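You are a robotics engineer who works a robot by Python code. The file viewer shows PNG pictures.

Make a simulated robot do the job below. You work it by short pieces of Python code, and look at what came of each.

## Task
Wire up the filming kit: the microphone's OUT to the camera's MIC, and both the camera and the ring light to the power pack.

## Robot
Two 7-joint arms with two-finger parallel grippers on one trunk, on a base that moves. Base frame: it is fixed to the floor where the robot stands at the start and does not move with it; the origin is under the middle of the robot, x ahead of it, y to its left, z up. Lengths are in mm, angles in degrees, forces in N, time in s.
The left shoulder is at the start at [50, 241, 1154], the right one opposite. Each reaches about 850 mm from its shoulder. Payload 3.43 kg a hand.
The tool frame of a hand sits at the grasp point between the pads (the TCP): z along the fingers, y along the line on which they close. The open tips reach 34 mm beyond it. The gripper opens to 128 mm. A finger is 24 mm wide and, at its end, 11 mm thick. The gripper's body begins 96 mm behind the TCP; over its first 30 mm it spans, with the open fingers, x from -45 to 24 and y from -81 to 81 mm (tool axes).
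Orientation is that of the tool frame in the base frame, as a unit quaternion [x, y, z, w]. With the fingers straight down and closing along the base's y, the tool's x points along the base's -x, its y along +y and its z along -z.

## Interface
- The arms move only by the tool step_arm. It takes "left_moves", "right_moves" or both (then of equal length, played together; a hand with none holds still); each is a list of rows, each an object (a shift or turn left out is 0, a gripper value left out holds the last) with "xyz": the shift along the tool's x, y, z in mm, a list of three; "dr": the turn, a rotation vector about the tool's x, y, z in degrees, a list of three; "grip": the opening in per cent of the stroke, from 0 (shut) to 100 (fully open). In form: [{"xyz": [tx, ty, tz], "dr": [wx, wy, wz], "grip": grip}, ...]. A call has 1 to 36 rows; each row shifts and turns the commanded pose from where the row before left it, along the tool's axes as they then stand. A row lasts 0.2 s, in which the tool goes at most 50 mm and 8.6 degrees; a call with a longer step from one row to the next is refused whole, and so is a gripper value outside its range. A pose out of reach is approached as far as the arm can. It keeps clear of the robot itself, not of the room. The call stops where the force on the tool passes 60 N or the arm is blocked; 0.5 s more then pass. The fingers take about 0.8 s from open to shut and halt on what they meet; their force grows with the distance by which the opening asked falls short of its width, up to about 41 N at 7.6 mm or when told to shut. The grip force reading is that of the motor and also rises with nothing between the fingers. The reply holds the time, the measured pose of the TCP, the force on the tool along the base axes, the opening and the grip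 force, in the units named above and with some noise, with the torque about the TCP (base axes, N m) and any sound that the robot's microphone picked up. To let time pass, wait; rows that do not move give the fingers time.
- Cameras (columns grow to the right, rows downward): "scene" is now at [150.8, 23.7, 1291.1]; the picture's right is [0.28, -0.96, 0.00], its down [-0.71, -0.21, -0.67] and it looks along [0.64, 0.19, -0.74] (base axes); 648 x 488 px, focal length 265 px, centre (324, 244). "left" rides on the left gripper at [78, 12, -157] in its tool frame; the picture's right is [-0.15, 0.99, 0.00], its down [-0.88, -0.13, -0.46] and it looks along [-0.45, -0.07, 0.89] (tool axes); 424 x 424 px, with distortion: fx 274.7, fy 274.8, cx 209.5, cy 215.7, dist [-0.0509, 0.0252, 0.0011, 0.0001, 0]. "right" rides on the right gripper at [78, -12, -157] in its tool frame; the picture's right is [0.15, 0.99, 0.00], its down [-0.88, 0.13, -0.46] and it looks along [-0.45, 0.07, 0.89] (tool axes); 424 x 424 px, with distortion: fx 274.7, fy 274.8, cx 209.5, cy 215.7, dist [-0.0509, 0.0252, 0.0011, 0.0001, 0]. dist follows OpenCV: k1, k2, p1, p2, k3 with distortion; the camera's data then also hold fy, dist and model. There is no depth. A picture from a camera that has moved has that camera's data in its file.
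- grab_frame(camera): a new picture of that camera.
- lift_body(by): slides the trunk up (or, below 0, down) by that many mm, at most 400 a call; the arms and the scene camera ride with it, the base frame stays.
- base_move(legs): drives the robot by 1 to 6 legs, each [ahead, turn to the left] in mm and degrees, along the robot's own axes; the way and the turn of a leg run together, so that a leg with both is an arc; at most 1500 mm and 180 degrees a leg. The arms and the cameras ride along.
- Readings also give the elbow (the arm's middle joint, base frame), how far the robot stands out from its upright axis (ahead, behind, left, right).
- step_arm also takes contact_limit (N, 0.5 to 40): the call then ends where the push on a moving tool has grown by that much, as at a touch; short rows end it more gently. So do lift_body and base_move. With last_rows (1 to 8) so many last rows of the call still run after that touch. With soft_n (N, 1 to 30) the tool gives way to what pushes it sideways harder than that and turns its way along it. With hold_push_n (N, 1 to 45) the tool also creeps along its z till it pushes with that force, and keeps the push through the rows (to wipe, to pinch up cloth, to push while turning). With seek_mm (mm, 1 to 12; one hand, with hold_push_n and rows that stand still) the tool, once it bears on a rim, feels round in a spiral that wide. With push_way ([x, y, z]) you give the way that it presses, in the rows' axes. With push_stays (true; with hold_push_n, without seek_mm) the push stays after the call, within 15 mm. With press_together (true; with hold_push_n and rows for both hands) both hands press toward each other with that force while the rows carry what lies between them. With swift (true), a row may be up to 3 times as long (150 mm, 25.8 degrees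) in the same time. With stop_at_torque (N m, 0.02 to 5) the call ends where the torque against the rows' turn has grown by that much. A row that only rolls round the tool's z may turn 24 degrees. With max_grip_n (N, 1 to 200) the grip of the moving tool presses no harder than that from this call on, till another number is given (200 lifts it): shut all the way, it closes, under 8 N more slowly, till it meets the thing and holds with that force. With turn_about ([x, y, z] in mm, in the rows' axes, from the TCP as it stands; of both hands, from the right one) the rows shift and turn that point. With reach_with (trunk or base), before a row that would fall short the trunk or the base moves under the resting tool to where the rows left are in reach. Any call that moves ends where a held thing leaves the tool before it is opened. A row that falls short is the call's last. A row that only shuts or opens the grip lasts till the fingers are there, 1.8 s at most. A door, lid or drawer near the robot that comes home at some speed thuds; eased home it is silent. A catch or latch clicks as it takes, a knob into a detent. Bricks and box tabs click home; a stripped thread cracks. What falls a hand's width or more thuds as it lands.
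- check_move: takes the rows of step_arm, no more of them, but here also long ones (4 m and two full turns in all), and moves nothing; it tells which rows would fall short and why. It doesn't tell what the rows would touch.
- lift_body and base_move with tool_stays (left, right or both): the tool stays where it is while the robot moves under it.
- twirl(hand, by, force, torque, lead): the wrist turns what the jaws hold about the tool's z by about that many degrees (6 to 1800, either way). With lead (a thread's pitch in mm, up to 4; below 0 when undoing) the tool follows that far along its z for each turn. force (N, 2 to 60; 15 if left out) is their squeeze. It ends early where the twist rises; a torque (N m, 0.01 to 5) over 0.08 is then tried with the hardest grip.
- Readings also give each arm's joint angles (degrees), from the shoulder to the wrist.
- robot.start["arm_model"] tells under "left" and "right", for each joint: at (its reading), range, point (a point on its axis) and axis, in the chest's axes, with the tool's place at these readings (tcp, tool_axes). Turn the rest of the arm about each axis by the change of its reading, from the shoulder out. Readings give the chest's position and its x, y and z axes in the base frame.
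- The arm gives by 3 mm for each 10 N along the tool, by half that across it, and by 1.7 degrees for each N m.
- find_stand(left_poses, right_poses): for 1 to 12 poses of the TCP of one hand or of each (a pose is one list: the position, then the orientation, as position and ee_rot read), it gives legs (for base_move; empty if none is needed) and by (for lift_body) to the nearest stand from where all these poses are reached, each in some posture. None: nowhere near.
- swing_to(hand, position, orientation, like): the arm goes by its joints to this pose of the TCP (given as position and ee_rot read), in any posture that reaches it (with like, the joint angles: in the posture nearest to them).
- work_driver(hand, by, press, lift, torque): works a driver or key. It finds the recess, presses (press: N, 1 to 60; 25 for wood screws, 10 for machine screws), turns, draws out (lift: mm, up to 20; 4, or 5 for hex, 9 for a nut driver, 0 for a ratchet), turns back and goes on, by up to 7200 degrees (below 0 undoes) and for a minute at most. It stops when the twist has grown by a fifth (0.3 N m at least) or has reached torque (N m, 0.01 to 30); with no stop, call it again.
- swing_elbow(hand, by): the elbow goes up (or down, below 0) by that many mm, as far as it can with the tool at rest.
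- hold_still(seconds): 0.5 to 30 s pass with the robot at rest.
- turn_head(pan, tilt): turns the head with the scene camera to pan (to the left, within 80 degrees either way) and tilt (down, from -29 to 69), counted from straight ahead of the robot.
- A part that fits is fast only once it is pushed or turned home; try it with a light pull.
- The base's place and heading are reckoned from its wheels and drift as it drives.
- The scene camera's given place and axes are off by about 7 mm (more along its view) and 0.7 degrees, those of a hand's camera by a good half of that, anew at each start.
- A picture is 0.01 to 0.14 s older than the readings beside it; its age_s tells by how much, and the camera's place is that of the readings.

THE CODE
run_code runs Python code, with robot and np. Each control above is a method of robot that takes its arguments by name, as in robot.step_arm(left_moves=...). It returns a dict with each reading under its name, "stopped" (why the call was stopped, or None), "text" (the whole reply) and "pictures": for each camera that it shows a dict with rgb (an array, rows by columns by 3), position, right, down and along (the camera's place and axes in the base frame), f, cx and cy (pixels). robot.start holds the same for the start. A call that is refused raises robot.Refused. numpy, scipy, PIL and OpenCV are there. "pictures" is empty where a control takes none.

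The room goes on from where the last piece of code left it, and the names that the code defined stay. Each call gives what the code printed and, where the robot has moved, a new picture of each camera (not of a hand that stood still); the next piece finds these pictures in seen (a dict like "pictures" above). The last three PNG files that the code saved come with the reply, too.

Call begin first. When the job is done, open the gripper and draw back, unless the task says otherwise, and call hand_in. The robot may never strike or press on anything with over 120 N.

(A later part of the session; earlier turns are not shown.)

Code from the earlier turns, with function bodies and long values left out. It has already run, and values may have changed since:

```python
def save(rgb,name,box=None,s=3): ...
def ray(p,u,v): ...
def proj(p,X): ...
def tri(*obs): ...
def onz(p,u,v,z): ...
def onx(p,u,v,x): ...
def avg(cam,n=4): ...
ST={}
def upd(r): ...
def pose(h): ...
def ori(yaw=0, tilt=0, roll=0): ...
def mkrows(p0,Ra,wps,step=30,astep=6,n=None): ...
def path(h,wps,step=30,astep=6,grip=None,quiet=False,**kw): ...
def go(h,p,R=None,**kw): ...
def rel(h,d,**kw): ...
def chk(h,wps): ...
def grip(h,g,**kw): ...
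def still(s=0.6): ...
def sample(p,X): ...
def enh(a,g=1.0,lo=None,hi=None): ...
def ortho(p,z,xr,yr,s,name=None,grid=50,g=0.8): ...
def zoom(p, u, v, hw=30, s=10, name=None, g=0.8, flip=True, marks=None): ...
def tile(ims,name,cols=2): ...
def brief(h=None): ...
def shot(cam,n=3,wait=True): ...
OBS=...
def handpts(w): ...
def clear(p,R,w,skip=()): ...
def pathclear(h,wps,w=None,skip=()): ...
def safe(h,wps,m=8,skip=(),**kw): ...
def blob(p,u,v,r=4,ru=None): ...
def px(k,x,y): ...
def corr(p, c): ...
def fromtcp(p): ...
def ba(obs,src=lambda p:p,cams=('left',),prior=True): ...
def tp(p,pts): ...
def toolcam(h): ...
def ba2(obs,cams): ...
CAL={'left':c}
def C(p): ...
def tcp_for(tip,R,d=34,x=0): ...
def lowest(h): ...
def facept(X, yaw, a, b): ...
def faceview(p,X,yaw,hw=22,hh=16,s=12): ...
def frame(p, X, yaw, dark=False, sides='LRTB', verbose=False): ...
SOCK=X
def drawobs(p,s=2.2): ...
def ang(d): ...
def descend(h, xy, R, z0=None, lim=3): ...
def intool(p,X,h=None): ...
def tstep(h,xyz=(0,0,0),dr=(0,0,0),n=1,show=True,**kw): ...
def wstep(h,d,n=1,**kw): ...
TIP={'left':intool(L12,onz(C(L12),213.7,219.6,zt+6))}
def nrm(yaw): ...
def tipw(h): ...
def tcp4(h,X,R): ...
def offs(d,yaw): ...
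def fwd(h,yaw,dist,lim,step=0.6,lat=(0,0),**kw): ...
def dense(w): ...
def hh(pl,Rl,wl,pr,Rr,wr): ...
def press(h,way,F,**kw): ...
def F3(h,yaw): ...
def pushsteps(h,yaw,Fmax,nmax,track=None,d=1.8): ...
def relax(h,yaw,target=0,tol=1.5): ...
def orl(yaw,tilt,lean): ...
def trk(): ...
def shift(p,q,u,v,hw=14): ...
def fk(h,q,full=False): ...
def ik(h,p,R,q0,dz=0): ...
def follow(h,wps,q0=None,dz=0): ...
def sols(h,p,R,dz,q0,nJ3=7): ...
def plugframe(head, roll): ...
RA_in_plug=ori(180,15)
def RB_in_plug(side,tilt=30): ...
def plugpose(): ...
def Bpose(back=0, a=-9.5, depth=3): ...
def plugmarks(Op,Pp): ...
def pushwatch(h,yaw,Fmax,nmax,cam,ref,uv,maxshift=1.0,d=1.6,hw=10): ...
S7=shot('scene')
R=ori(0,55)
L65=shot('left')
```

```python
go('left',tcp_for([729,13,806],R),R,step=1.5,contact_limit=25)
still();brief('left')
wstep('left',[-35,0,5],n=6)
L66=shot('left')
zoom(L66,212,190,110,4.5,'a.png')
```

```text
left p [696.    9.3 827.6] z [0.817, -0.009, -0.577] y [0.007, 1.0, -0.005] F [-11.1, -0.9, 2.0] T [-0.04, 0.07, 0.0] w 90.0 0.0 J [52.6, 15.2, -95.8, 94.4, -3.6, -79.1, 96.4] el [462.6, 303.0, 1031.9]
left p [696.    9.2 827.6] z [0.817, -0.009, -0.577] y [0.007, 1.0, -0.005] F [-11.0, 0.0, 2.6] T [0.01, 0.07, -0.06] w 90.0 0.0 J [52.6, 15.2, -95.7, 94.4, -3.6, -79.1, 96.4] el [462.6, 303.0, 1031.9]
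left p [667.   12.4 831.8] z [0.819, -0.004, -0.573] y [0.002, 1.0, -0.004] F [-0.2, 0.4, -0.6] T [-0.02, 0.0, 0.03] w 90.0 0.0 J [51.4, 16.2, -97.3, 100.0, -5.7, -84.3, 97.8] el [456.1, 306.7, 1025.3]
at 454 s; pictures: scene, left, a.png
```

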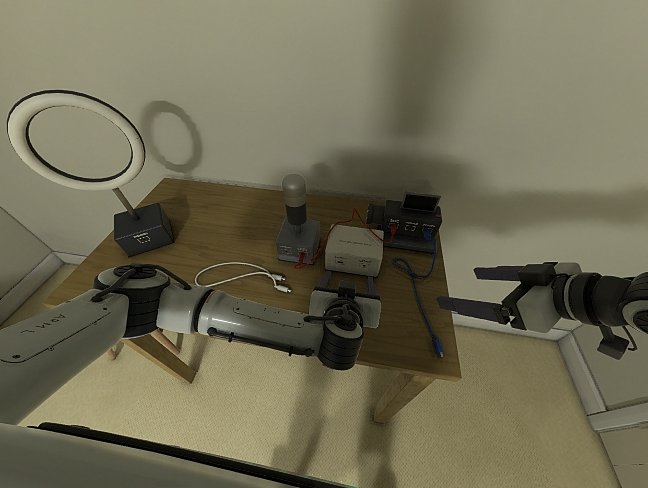

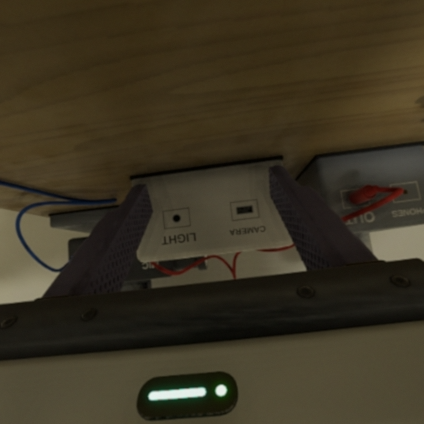

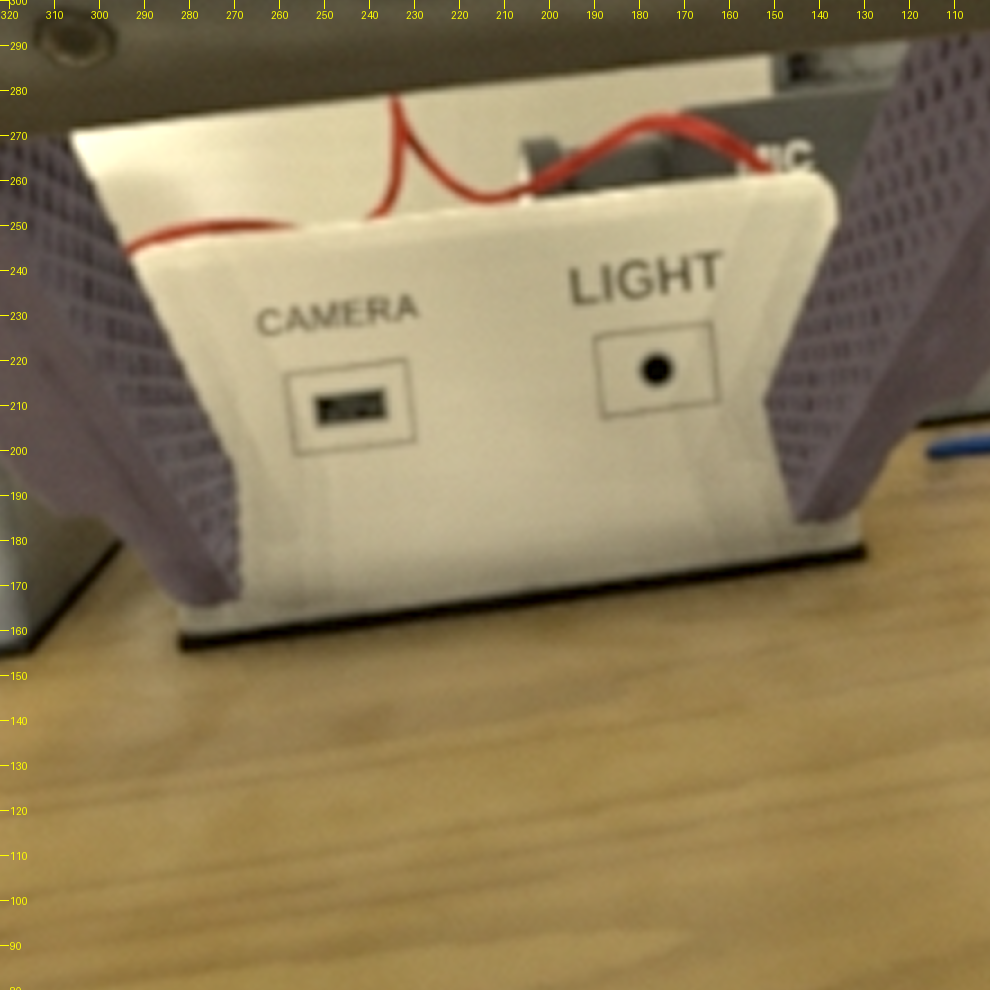

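```python
OBS['pack']=((730,-58,700),(838,80,855))
safe('left',[([670,12,880],ori(0,25))])
L67=shot('left')
for n,g in(('pc',[732,39,824.5]),('pl',[732,-21,824.5])):
    ob=[]
    for p in(L66,L67):
        m=proj(C(p),[g])[0];ob.append((C(p),*blob(p,*m,6,10 if n=='pc' else 6)))
    X,e=tri(*ob);SOCK[n]=X;print(n,X,e)
d=SOCK['pc']-SOCK['pl'];print(np.linalg.norm(d),np.degrees(np.arctan2(-d[0],d[1])))
safe('left',[([620,150,1000],ori(-30,25))],grip=28)
for head,roll,X in[(210,-45,[610,-60,950]),(220,-45,[620,-70,950])]:
    Pf=plugframe(head,roll);RA=Pf*RA_in_plug;RB=Pf*RB_in_plug(1)
    pA=tcp_for(np.array(X)+Pf.apply([5,0,-4]),RA);pB=tcp_for(np.array(X)+Pf.apply([-19,9,0]),RB)
    print(head,roll,'zA',RA.apply([0,0,1]).round(2).tolist(),'zB',RB.apply([0,0,1]).round(2).tolist(),'hh',hh(pA,RA,8,pB,RB,30).round(1))
    print({k:round(v) for k,v in clear(pA,RA,8).items() if v<90},{k:round(v) for k,v in clear(pB-RB.apply([0,0,50]),RB,30).items() if v<90})
    follow('right',[([545,-200,825],ori(12.5,15)),(pA,RA)])
    follow('left',[([620,60,1020],ori(-100,20)),(pB,RB)])
```

```text
left p [669.2  12.  879.6] z [0.425, -0.005, -0.905] y [0.005, 1.0, -0.003] F [-0.9, 0.2, 1.3] T [0.03, -0.01, -0.03] w 90.0 0.1 J [60.8, 15.4, -79.4, 97.2, 37.9, -89.4, 76.9] el [490.7, 300.1, 1076.9]
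pc [730.2  38.9 825.3] [0.1 0.1]
pl [729.8 -20.9 825.2] [0.1 0.1]
59.80769028929121 -0.43065723580457993
left p [619.2 149.3 999.6] z [0.37, -0.205, -0.906] y [0.494, 0.869, 0.005] F [-0.2, -0.7, -0.8] T [-0.04, 0.01, 0.0] w 62.8 0.0 J [68.4, 51.2, -66.8, 125.9, 65.9, -83.8, 40.7] el [419.8, 470.1, 1149.3]
210 -45 zA [-0.12, 0.72, -0.68] zB [-0.13, -0.78, -0.61] hh 7.8
{} {'michead': 12}
[ 545. -200.  825.] [  79.   53. -114.  126.   48.  -63.   73.] 0.0
[608. -85. 970.] [ 76.  50. -88.  99. 122. -57.  11.] 0.0
[ 620.   60. 1020.] [ 75.  32. -67. 100.  92. -90. -35.] 0.0
[634. -29. 964.] [  54.   28.  -58.   89.   99.  -67. -118.] 0.0
220 -45 zA [-0.24, 0.69, -0.68] zB [0.01, -0.79, -0.61] hh 7.8
{} {'michead': 33}
[ 545. -200.  825.] [  79.   53. -114.  126.   48.  -63.   73.] 0.0
[623. -94. 970.] [ 76.  45. -86.  88. 126. -68.  -2.] 0.0
[ 620.   60. 1020.] [ 75.  32. -67. 100.  92. -90. -35.] 0.0
[638. -36. 964.] [  54.   31.  -61.   96.   92.  -58. -105.] 0.0
at 458 s; pictures: scene, left
```

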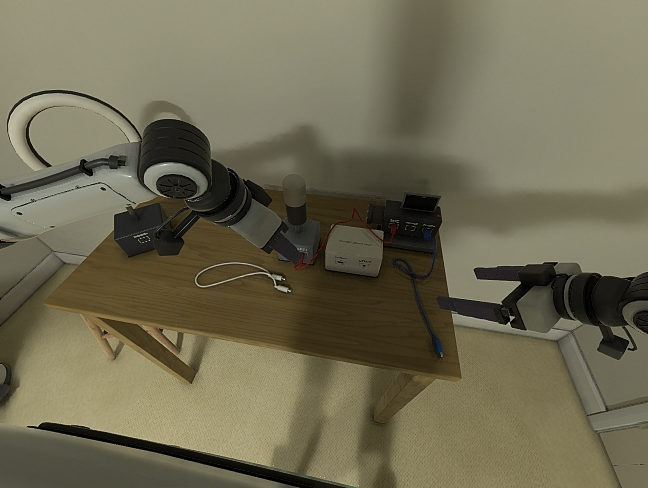

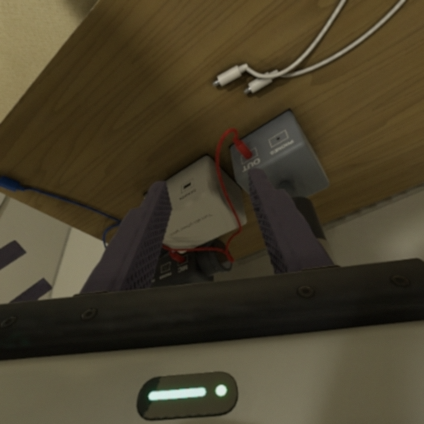

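```python
R=ori(12.6,15)
safe('right',[([590,-210,900],ori(20,22)),(tcp_for([553.5,-199,812],R),R)],grip=20)
R68=shot('right')
ortho(C(R68),796,(520,610),(-240,-160),9,'a.png',grid=10)
```

```text
right p [ 542.3 -199.9  844.4] z [0.253, 0.056, -0.966] y [-0.216, 0.976, -0.0] F [-0.1, 0.4, 0.0] T [-0.01, 0.02, -0.01] w 25.7 0.1 J [80.9, 53.8, -114.4, 127.4, 49.8, -63.6, 72.9] el [415.1, -480.8, 1187.0]
at 462 s; pictures: scene, right, left, a.png
```

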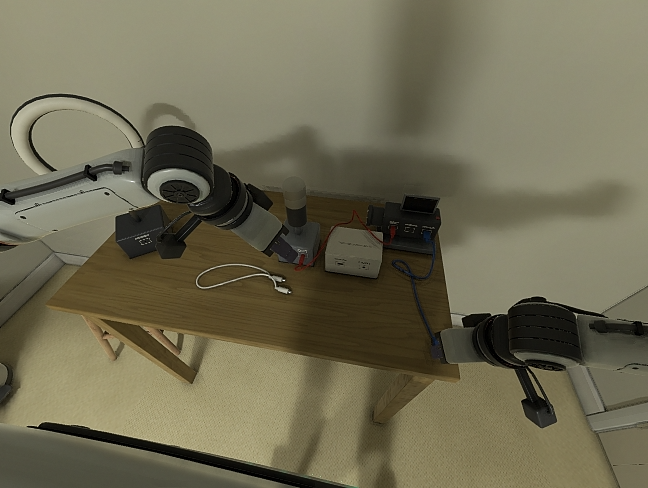

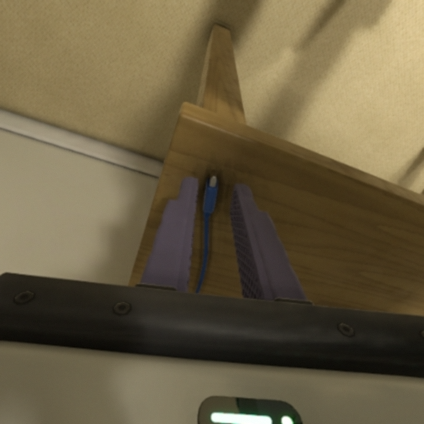

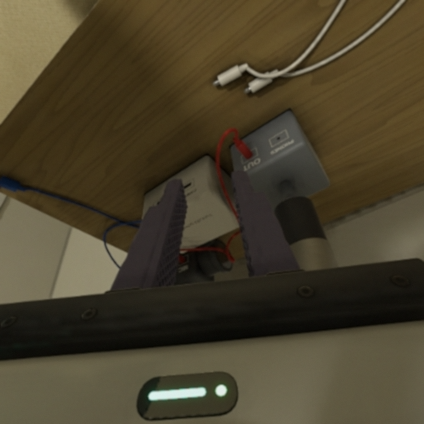

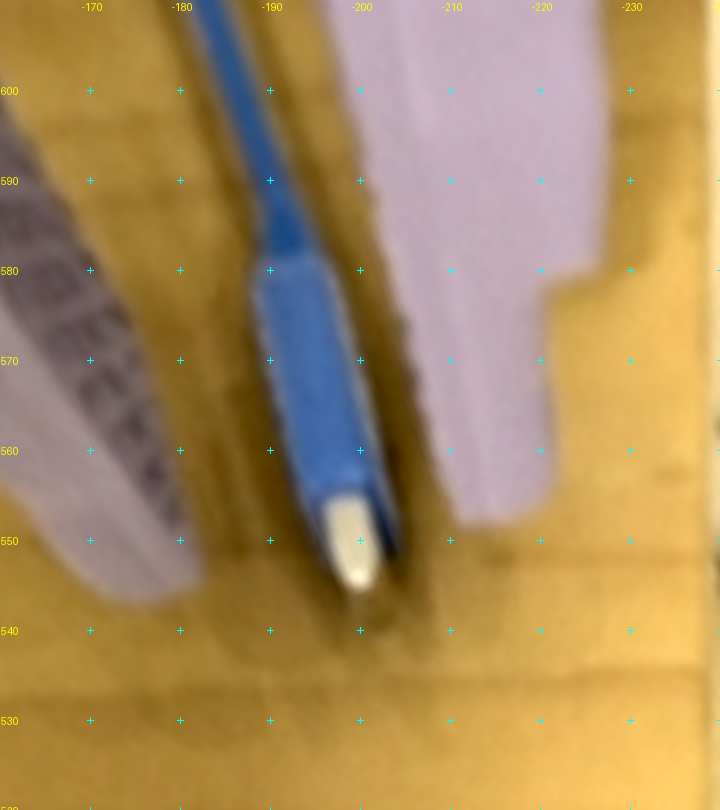

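```python
descend('right',[552.7,-199.2],R)
zt=lowest('right')
wstep('right',[0,0,1.2],show=False)
grip('right',0,max_grip_n=200)
R69=shot('right')
wstep('right',[0,0,35],n=5)
R70=shot('right')
tile([zoom(p,212,203,35,10) for p in(R69,R70)],'a.png',2)
```

```text
right p [ 543.8 -201.2  816.1] z [0.253, 0.058, -0.966] y [-0.219, 0.976, 0.001] F [-0.1, 0.6, 0.8] T [0.0, 0.0, -0.01] w 25.7 0.0 J [78.0, 53.1, -114.8, 124.9, 47.0, -61.8, 73.0] el [413.2, -478.8, 1168.3]
  >> ["stopped in row 8 (right hand): the force on the tool changed by as much as was asked; the commanded pose now lies on the row's line, as far along as the tool got"]
right p [ 543.8 -201.3  816.1] z [0.253, 0.058, -0.966] y [-0.219, 0.976, 0.001] F [-0.9, 0.7, 0.5] T [0.03, 0.02, -0.04] w 25.7 0.1 J [78.0, 53.1, -114.8, 124.9, 47.0, -61.7, 73.0] el [415.3, -480.0, 1167.8]
lowest 780.128945759289 tip [ 552.4 -199.3  783.3]
right p [ 543.4 -201.1  816.7] z [0.253, 0.058, -0.966] y [-0.219, 0.976, 0.001] F [0.1, -0.6, 0.4] T [-0.03, -0.03, 0.01] w 8.0 41.0 J [78.1, 53.2, -114.8, 125.1, 47.1, -61.9, 72.9] el [415.3, -480.0, 1167.8]
right p [ 543.3 -201.   852.5] z [0.253, 0.058, -0.966] y [-0.219, 0.976, 0.001] F [-0.7, -0.5, -0.4] T [0.04, -0.02, 0.01] w 8.0 40.7 J [82.0, 55.3, -112.3, 129.0, 52.3, -65.4, 71.1] el [408.3, -487.2, 1182.6]
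at 471 s; pictures: scene, right, a.png
```

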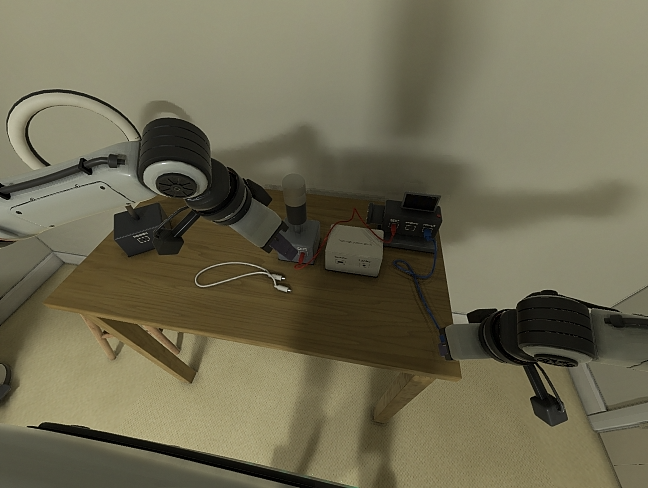

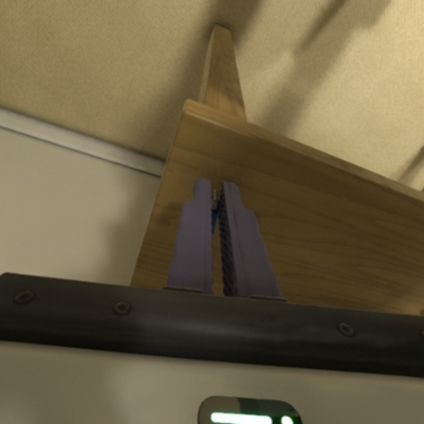

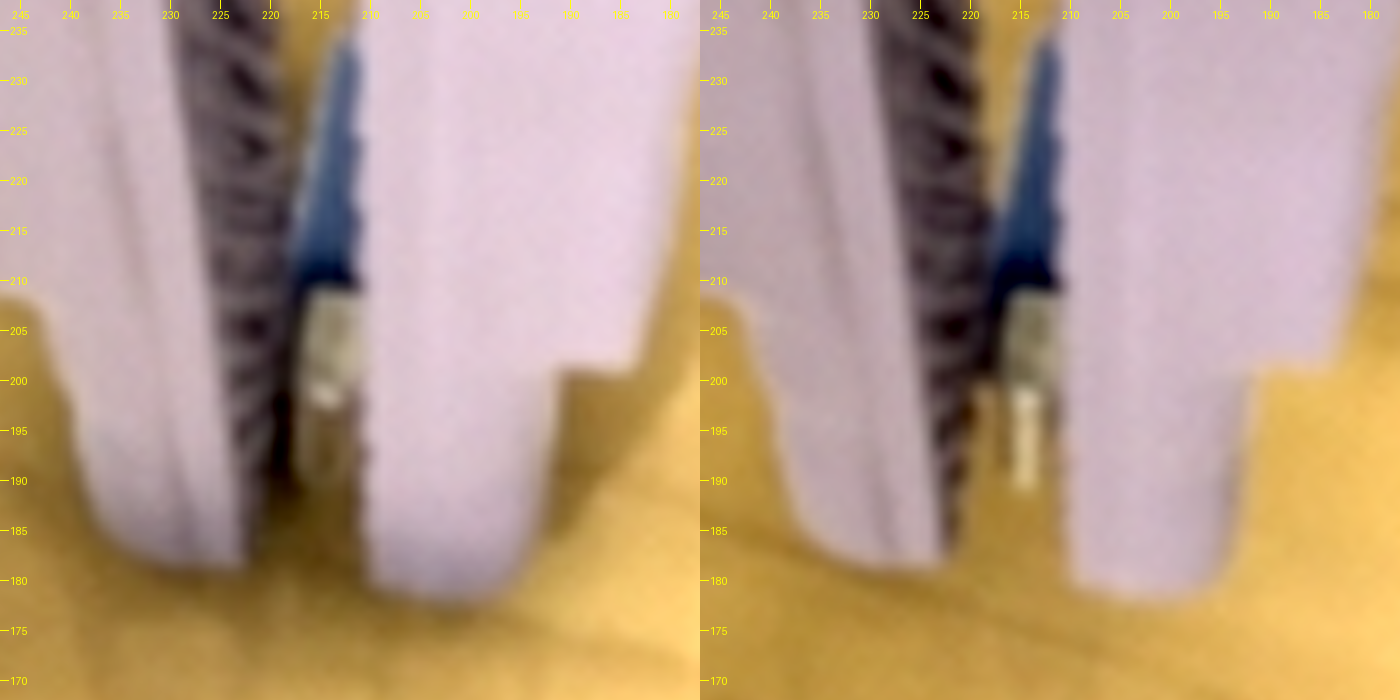

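```python
O=onz(C(R69),213.5,209,794)-[0,0,6];Oin=intool(R69,O);PinA=R69['right_R'].inv()*plugframe(192.6,0);print(O,Oin)
def plugpose(): p,R=pose('right');return p+R.apply(Oin),R*PinA
Pf=plugframe(220,-45);X=np.array([610,-85,950.]);RA=Pf*PinA.inv();pA=X-RA.apply(Oin)
safe('right',[([565,-170,930],ori(18,15)),(pA,RA)],step=12,astep=3)
Op,Pp=plugpose();RB=Pp*RB_in_plug(1)
def Bpose(back=0,a=-9.5,depth=3):
    corner=Op+Pp.apply([a,depth,0]);return corner-RB.apply([-12,0,34+back])
print([hh(Bpose(b),RB,34,*pose('right'),8).round(1) for b in(0,15,40)])
safe('left',[([600,60,1030],ori(-100,22)),(Bpose(60),RB),(Bpose(30),RB)],grip=28,step=20)
L71=shot('left');R71=shot('right',wait=False)
tile([zoom(L71,208,190,40,10,g=0.6,marks=proj(C(L71),plugmarks(Op,Pp))),zoom(R71,215,215,40,10,g=0.6,marks=proj(C(R71),plugmarks(Op,Pp)))],'a.png')
```

```text
[ 555.9 -197.   788. ] [-5.2  1.2 31.1]
right p [ 614.9 -107.7  969. ] z [-0.247, 0.688, -0.682] y [-0.455, 0.539, 0.708] F [-0.3, 0.3, 0.0] T [-0.01, 0.02, 0.04] w 8.0 40.9 J [76.8, 47.1, -87.6, 89.2, 127.5, -68.4, -4.0] el [439.1, -454.0, 1170.7]
[np.float64(7.8), np.float64(15.3), np.float64(31.3)]
left p [628.9 -25.7 981.3] z [0.008, -0.792, -0.61] y [0.456, -0.54, 0.707] F [0.0, 0.6, 0.4] T [0.0, -0.01, 0.0] w 35.7 0.0 J [54.9, 33.7, -60.7, 100.1, 93.0, -58.3, -102.1] el [447.8, 396.7, 1074.5]
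at 482 s; pictures: scene, right, left, a.png
```

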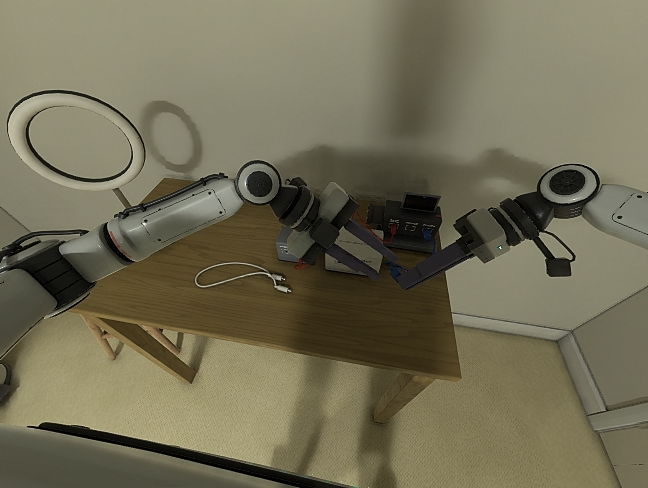

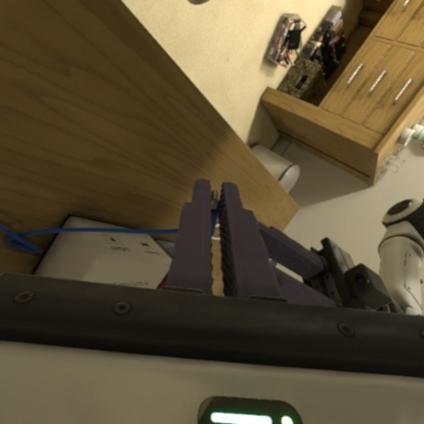

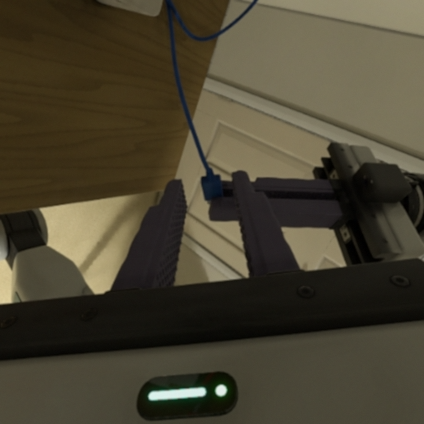

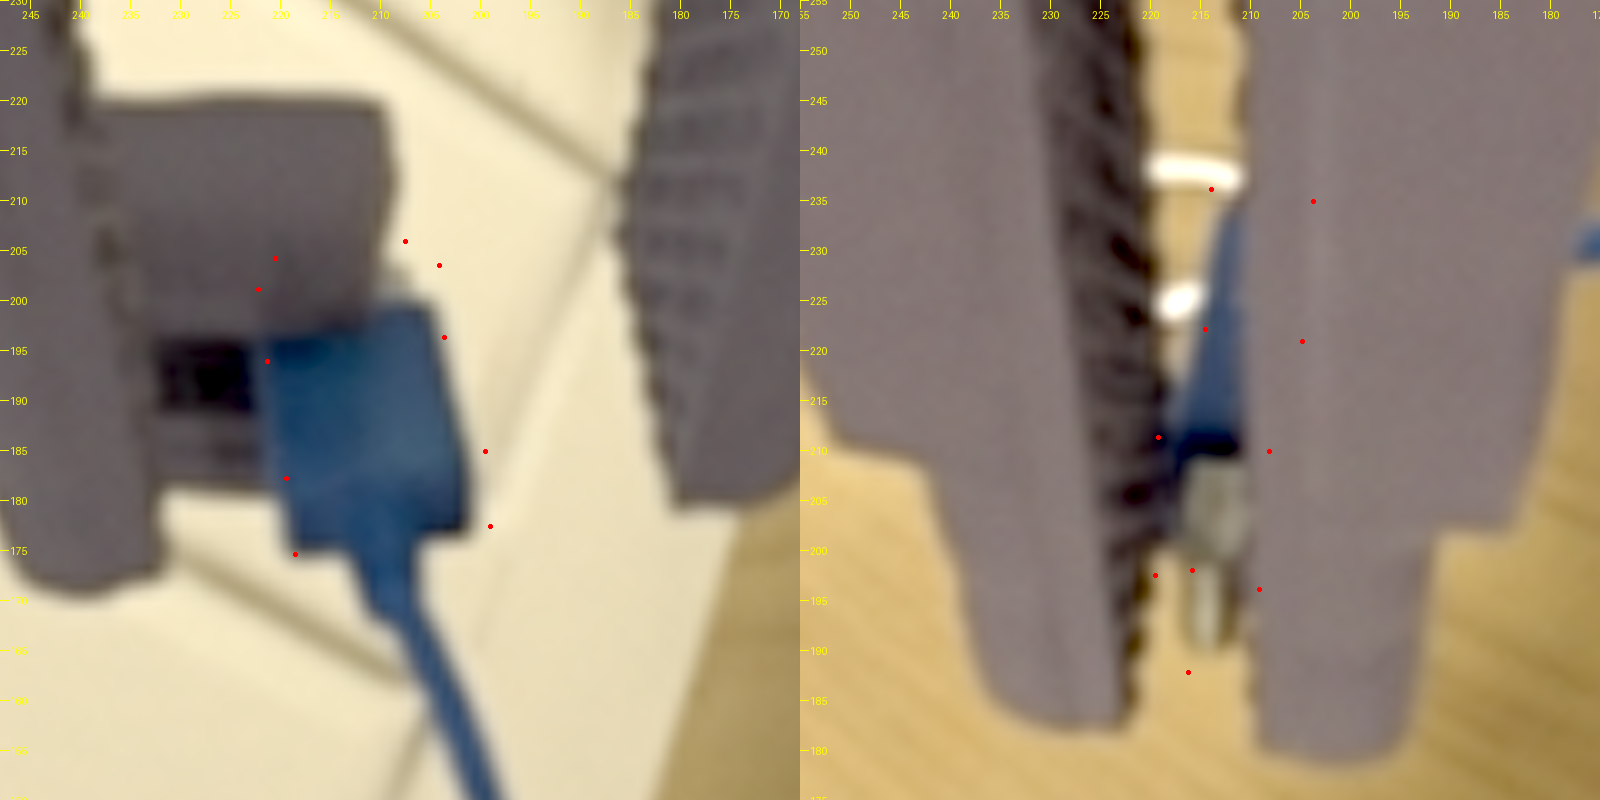

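```python
Xr=Op+Pp.apply([-25.5,0,0]);o,d=ray(C(L71),210.3,179.3);Xo=o+d*((Xr-o)@d)
print(intool(L71,Xr),intool(L71,Xo))
tstep('left',[0,intool(L71,Xo)[1],15],n=5,contact_limit=3)
tstep('left',[0,0,15],n=12,contact_limit=3)
L72=shot('left');R72=shot('right',wait=False);brief('right')
pl,Rl=pose('left');w=ST['left_grip_width']
fc=pl+Rl.apply([[x,s*w/2,z] for s in(-1,1) for x,z in[(-12,34),(12,34),(-12,20)]])
Op,Pp=plugpose();print(Pp.inv().apply(fc-Op))
tile([zoom(L72,208,200,30,13,g=0.6,marks=proj(C(L72),np.vstack([plugmarks(Op,Pp),fc]))),zoom(R72,215,225,30,13,g=0.6,marks=proj(C(R72),fc))],'a.png')
```

```text
[ 0.9  0.6 52.3] [ 1.4  1.6 52.5]
left p [629.1 -38.  974.1] z [0.011, -0.792, -0.611] y [0.458, -0.539, 0.707] F [-0.6, 0.6, 0.3] T [0.0, 0.01, -0.01] w 35.7 0.0 J [54.5, 31.7, -61.6, 98.9, 91.4, -57.4, -101.6] el [450.6, 389.4, 1069.6]
left p [631.1 -47.8 965. ] z [0.011, -0.792, -0.611] y [0.458, -0.539, 0.707] F [-0.1, 0.0, -0.4] T [0.03, 0.02, -0.03] w 35.7 0.0 J [54.1, 29.9, -62.5, 97.5, 90.0, -56.6, -101.6] el [453.1, 377.6, 1064.0]
right p [ 615.  -107.7  969.1] z [-0.241, 0.687, -0.686] y [-0.456, 0.543, 0.705] F [0.4, -0.9, -0.2] T [-0.01, -0.02, -0.02] w 8.0 41.0 J [78.5, 47.2, -89.5, 89.5, 128.7, -67.7, -4.2] el [441.2, -455.4, 1173.5]
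[[-10.3   2.2 -17.1]
 [-31.1  14.2 -17.2]
 [-17.3  -9.9 -17.1]
 [-10.4   2.4  18.6]
 [-31.2  14.4  18.5]
 [-17.4  -9.7  18.6]]
at 487 s; pictures: scene, left, a.png
```

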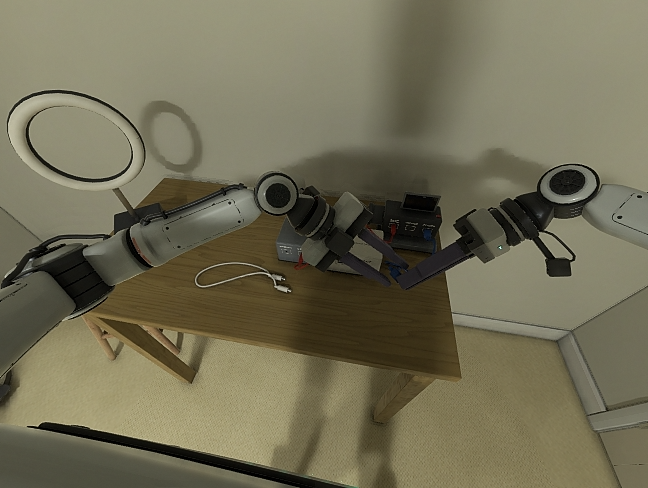

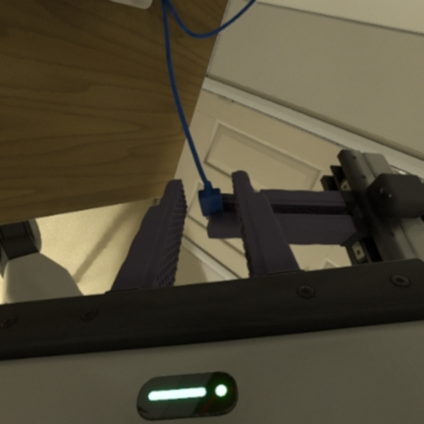

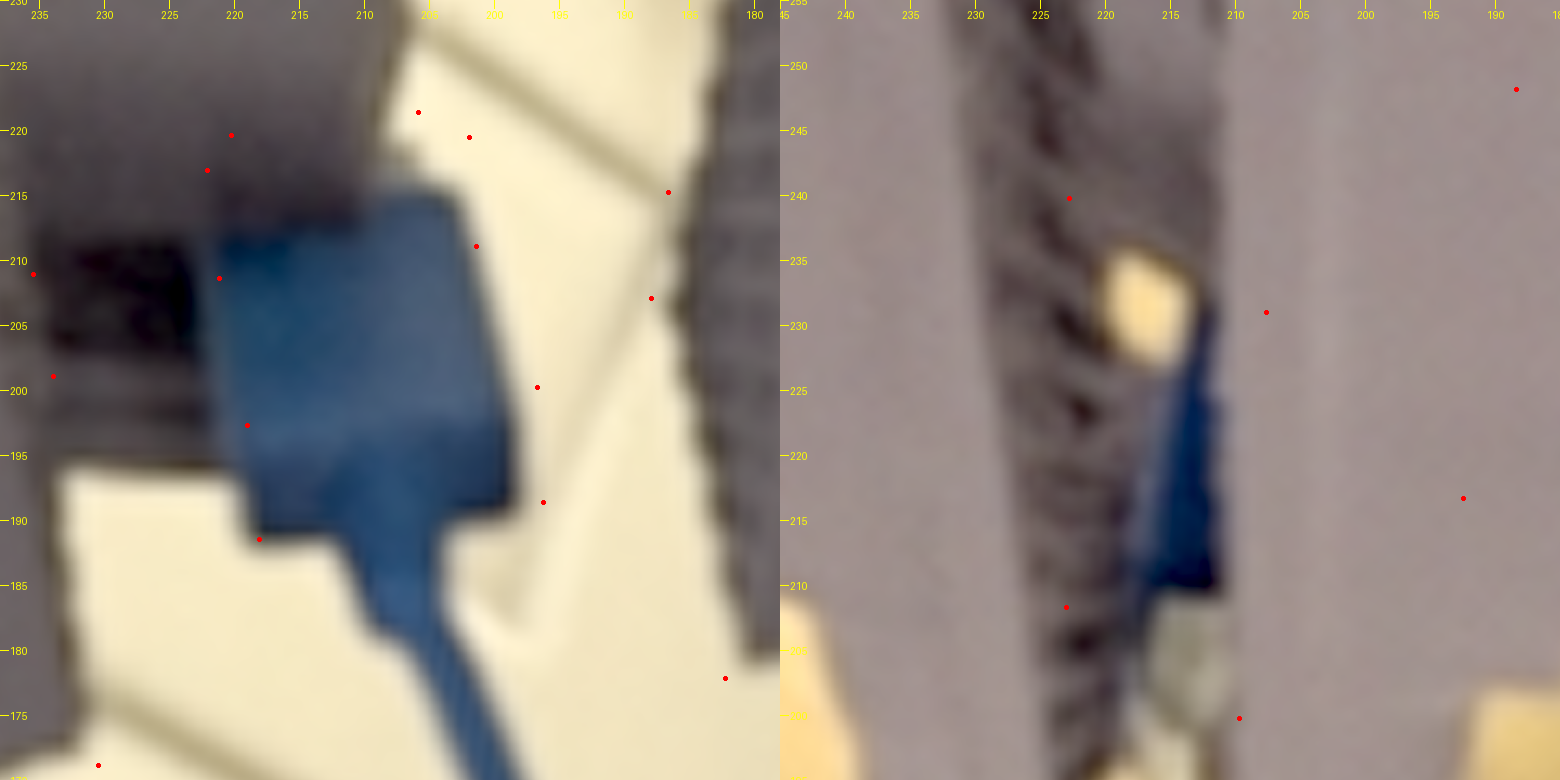

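```python
tstep('left',[0,0.7,0],show=False)
grip('left',0,max_grip_n=200);brief('right')
Op,Pp=plugpose()
grip('right',22)
L73=shot('left');R73=shot('right',wait=False)
pl,Rl=pose('left')
t=Rl.inv().apply(Op+Pp.apply([9.5,0,0])-pl);print(t)
aB=Rl.inv().apply(Pp.apply([1,0,0]));tB=Rl.inv().apply(Pp.apply([0,-1,0]));print(np.round(aB,3).tolist(),np.round(tB,3).tolist())
tstep('right',[0,0,-40],n=5)
L74=shot('left');R74=shot('right',wait=False)
tcl=corr(toolcam('left'),CAL['left']);t[1]=0
tile([zoom(L74,208,205,28,14,g=0.6,marks=proj(tcl,[t+tB*1,t+tB*1+[0,-6,0],t-aB*9.5+tB*4+[0,-8,0],t-aB*34+tB*4,t-aB*34-tB*4])),zoom(R73,213,210,28,14,g=0.6)],'a.png')
```

```text
left p [631.3 -48.3 964.8] z [0.011, -0.792, -0.611] y [0.458, -0.539, 0.707] F [0.2, 0.4, 0.0] T [0.03, -0.04, -0.03] w 15.9 41.3 J [54.2, 29.8, -62.4, 97.3, 90.1, -56.6, -101.7] el [455.4, 378.5, 1066.5]
right p [ 615.  -107.8  969.2] z [-0.241, 0.687, -0.686] y [-0.456, 0.543, 0.705] F [-0.6, 0.5, -0.4] T [0.02, -0.01, -0.03] w 8.0 40.9 J [78.5, 47.2, -89.5, 89.5, 128.7, -67.7, -4.2] el [441.2, -455.4, 1173.5]
right p [ 615.  -107.8  969.1] z [-0.241, 0.687, -0.686] y [-0.456, 0.543, 0.705] F [1.0, -0.2, 0.1] T [0.02, 0.01, 0.0] w 27.8 0.1 J [78.5, 47.2, -89.5, 89.5, 128.7, -67.7, -4.2] el [441.2, -455.4, 1173.5]
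[-30.5  -1.   41.4]
[-0.866, -0.001, 0.499] [-0.499, -0.004, -0.866]
right p [ 624.6 -137.4  996.4] z [-0.243, 0.691, -0.681] y [-0.455, 0.539, 0.709] F [0.1, -0.4, -0.3] T [0.0, 0.02, -0.01] w 27.8 0.0 J [80.6, 49.7, -87.3, 87.6, 130.4, -73.4, -5.2] el [432.7, -465.3, 1186.1]
at 492 s; pictures: scene, right, left, a.png
```

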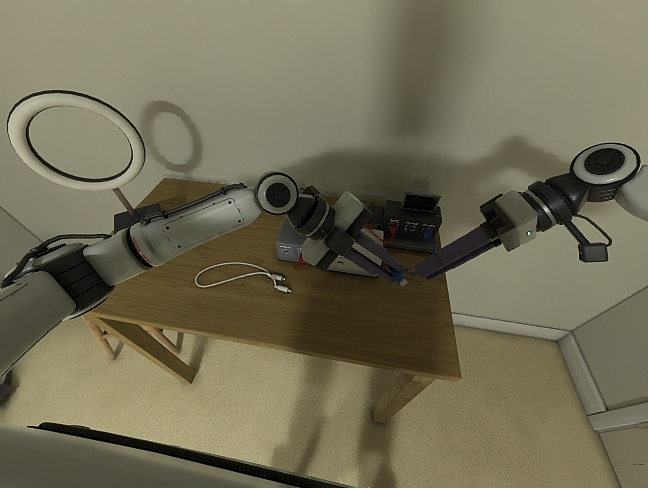

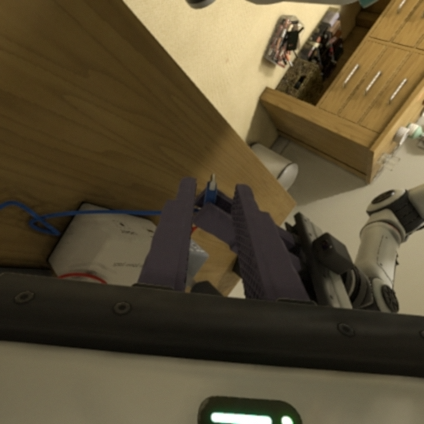

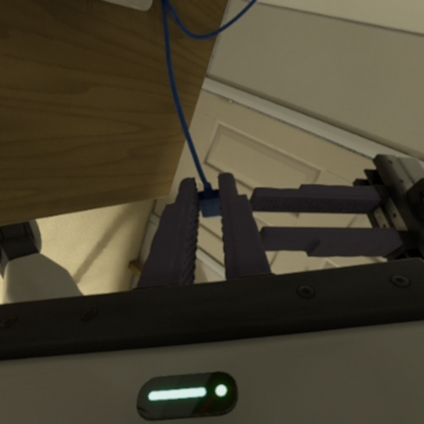

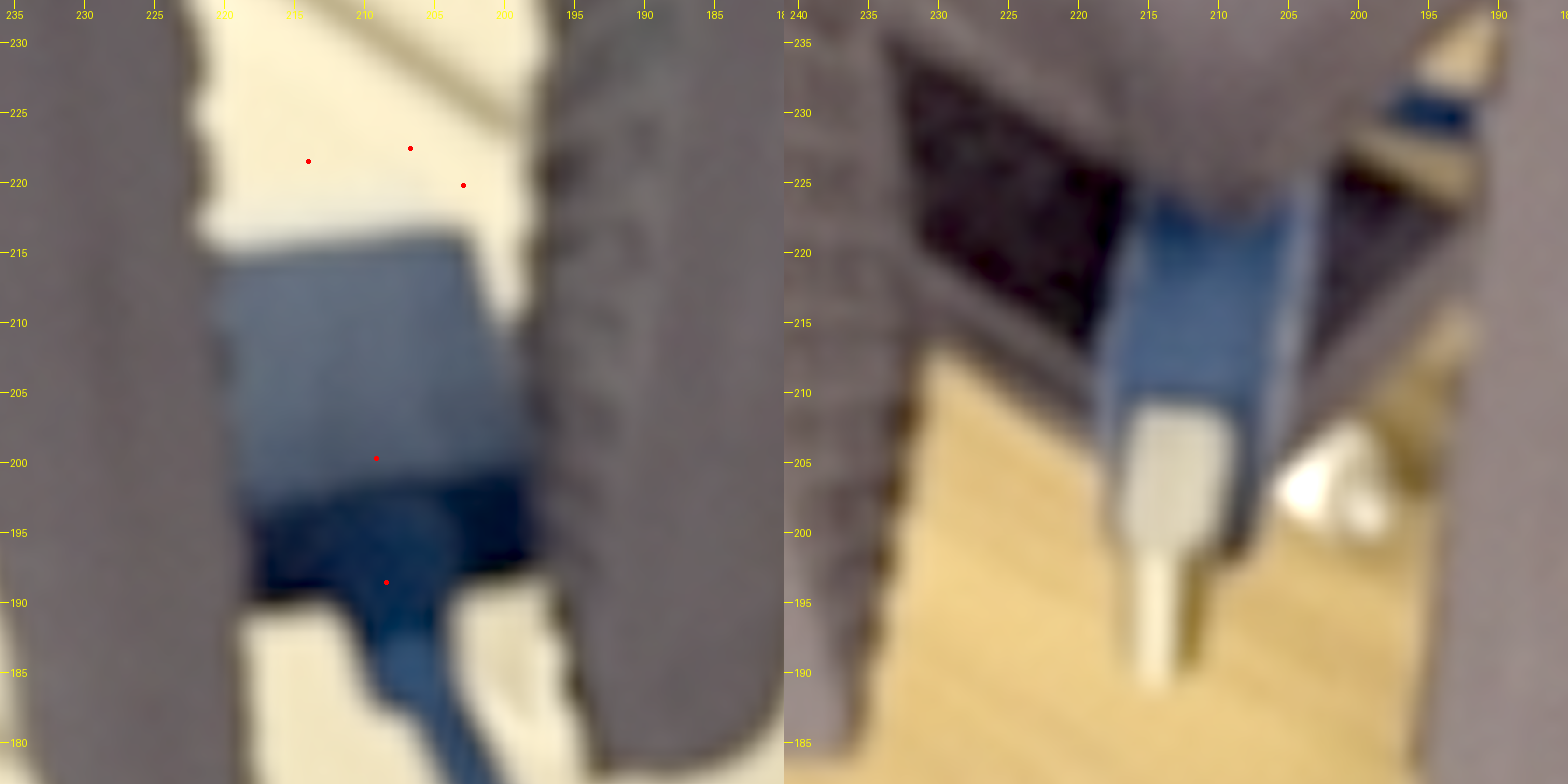

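```python
TIP['left']=t-aB*1.6-tB*1.2;print(TIP['left'],proj(tcl,[TIP['left']+tB]))
safe('right',[([640,-220,1010],ori(40,35))],grip=100)
R=ori(-0.4,30)
safe('left',[([620,-30,985],ori(-130,28)),([620,-10,985],ori(-60,25)),([640,30,950],R)],step=15,astep=4)
S8=shot('scene');zoom(S8,380,280,90,6,'a.png',flip=False)
```

```text
[-28.5   0.   41.6] [[213.6 219.2]]
right p [ 638.  -220.5 1009.3] z [0.439, 0.364, -0.822] y [-0.64, 0.768, -0.001] F [0.1, 0.0, 0.0] T [0.0, -0.02, -0.01] w 128.0 0.1 J [89.6, 71.7, -92.5, 124.2, 79.6, -54.0, 15.4] el [335.6, -532.7, 1215.9]
left p [638.8  32.  951.6] z [0.497, 0.002, -0.868] y [-0.001, 1.0, 0.002] F [-0.9, 0.7, -0.2] T [0.01, 0.0, 0.04] w 15.9 40.7 J [66.8, 19.7, -78.5, 112.6, 40.5, -99.2, 83.5] el [498.2, 325.5, 1104.2]
at 505 s; pictures: scene, right, left, a.png
```

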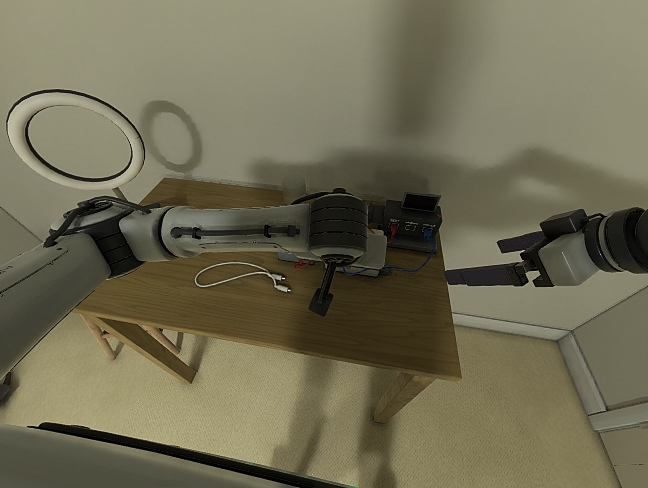

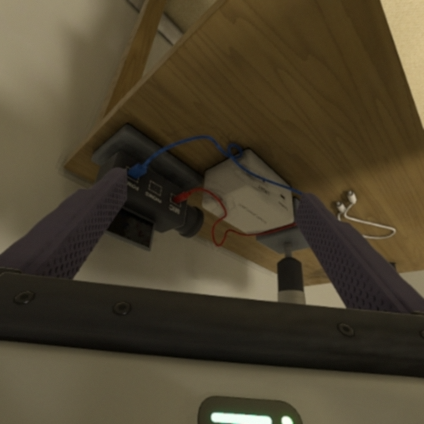

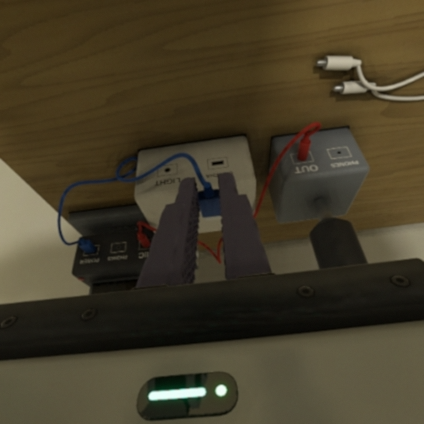

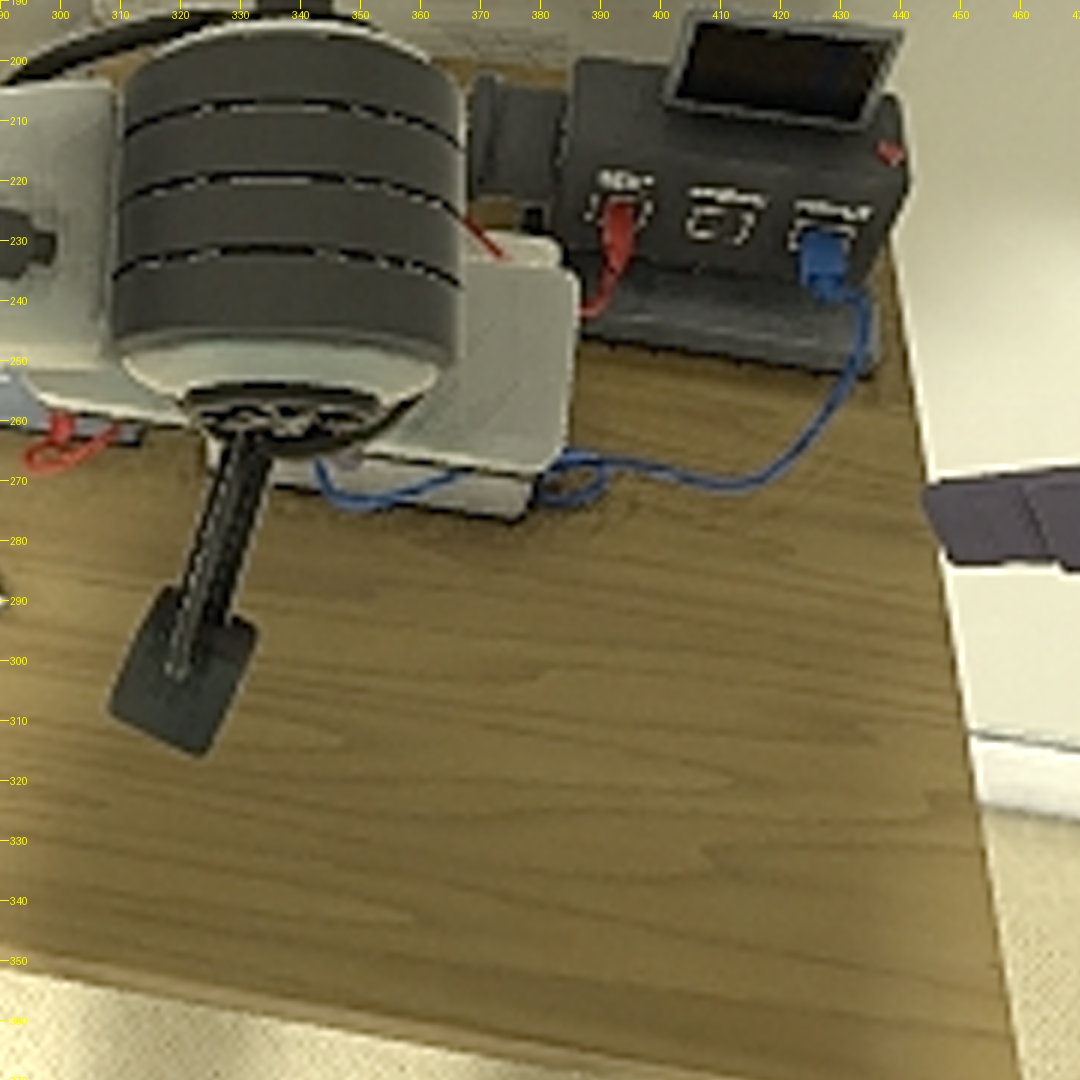

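```python
safe('left',[(tcp4('left',SOCK['pc']+[-45,0,25],R),R),(tcp4('left',SOCK['pc']-nrm(-0.4)*18,R),R)],step=8)
Rr=ori(55,48);pr=np.array([655,-125,895.]);print(hh(*pose('left'),16,pr,Rr,128))
safe('right',[(pr,Rr)])
L75=shot('left');R75=shot('right',4,wait=False)
m=proj(C(R75),[SOCK['pc'],tipw('left')])
tile([zoom(L75,212,218,30,13,g=0.8,marks=proj(C(L75),[SOCK['pc'],tipw('left')])),zoom(R75,*m[1],30,13,g=0.8,marks=m)],'a.png')
```

```text
left p [667.   37.9 844.6] z [0.499, -0.008, -0.867] y [0.011, 1.0, -0.003] F [0.3, 0.2, 0.7] T [-0.02, 0.0, 0.0] w 15.9 41.0 J [58.3, 20.9, -85.3, 100.8, 30.2, -83.0, 80.9] el [476.9, 329.7, 1064.2]
24.400070820769056
right p [ 657.6 -121.7  895.3] z [0.428, 0.605, -0.671] y [-0.819, 0.574, -0.006] F [-0.9, 0.8, 0.2] T [-0.01, 0.0, 0.0] w 128.0 0.0 J [71.8, 57.5, -100.2, 111.5, 64.3, -22.6, 7.7] el [394.5, -494.4, 1159.9]
at 510 s; pictures: scene, right, left, a.png
```

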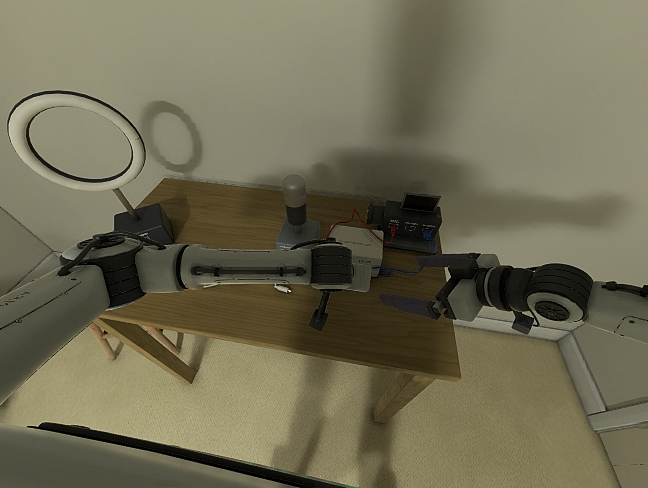

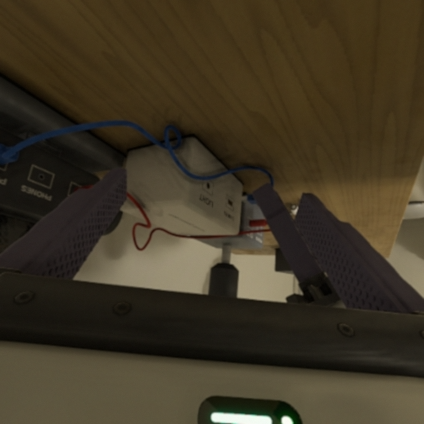

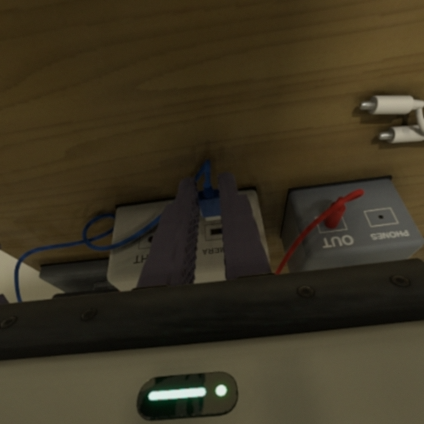

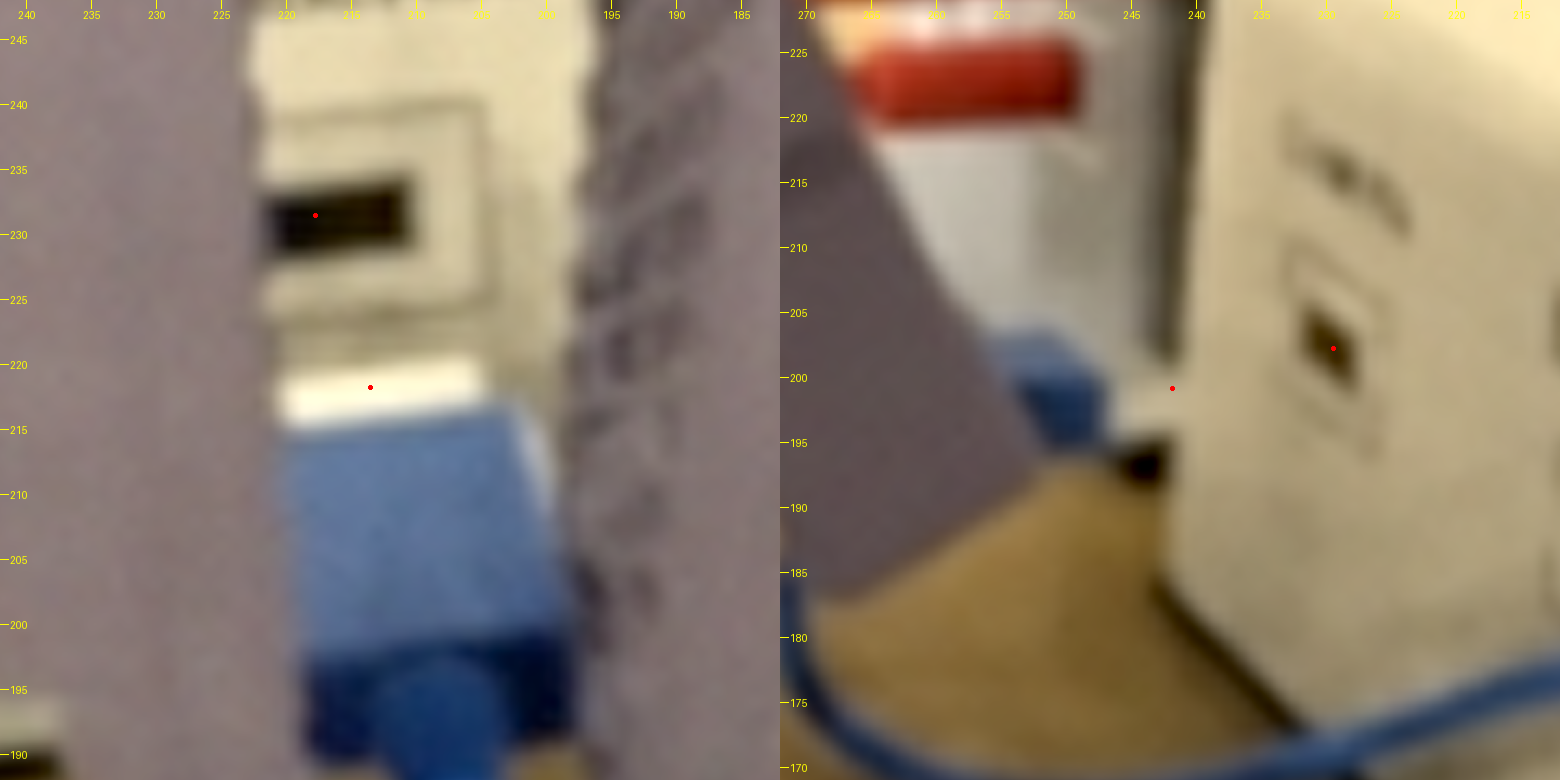

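```python
TIP['left'][1]=-0.4
pl,Rl=pose('left');print('pred body corner in right view',proj(C(R75),[pl+Rl.apply(TIP['left']-aB*9.5+[0,-8,0]+tB*k) for k in(4,-4)]))
uv,off,size=frame(C(L75),SOCK['pc'],-0.4,dark=True,sides='RTB',verbose=True)
d=facept(SOCK['pc'],-0.4,off[0],off[1])-tipw('left');print(offs(d,-0.4))
wstep('left',d-nrm(-0.4)*4.5,n=4,contact_limit=4)
L76=shot('left');R76=shot('right',4,wait=False)
tile([zoom(L76,212,220,20,20,g=0.8),zoom(R76,235,200,20,20,g=0.8)],'a.png')
```

```text
pred body corner in right view [[246.1 199.3]
 [246.6 193.3]]
off [0.16, -0.86] size [nan, 15.74]
[18.   2.   1.7]
left p [679.4  40.8 847.9] z [0.499, -0.008, -0.867] y [0.009, 1.0, -0.004] F [0.3, 0.3, -0.5] T [-0.02, -0.01, 0.0] w 15.9 41.2 J [60.0, 20.9, -85.5, 98.9, 31.9, -81.6, 79.9] el [481.3, 330.2, 1073.5]
at 512 s; pictures: scene, left, a.png
```

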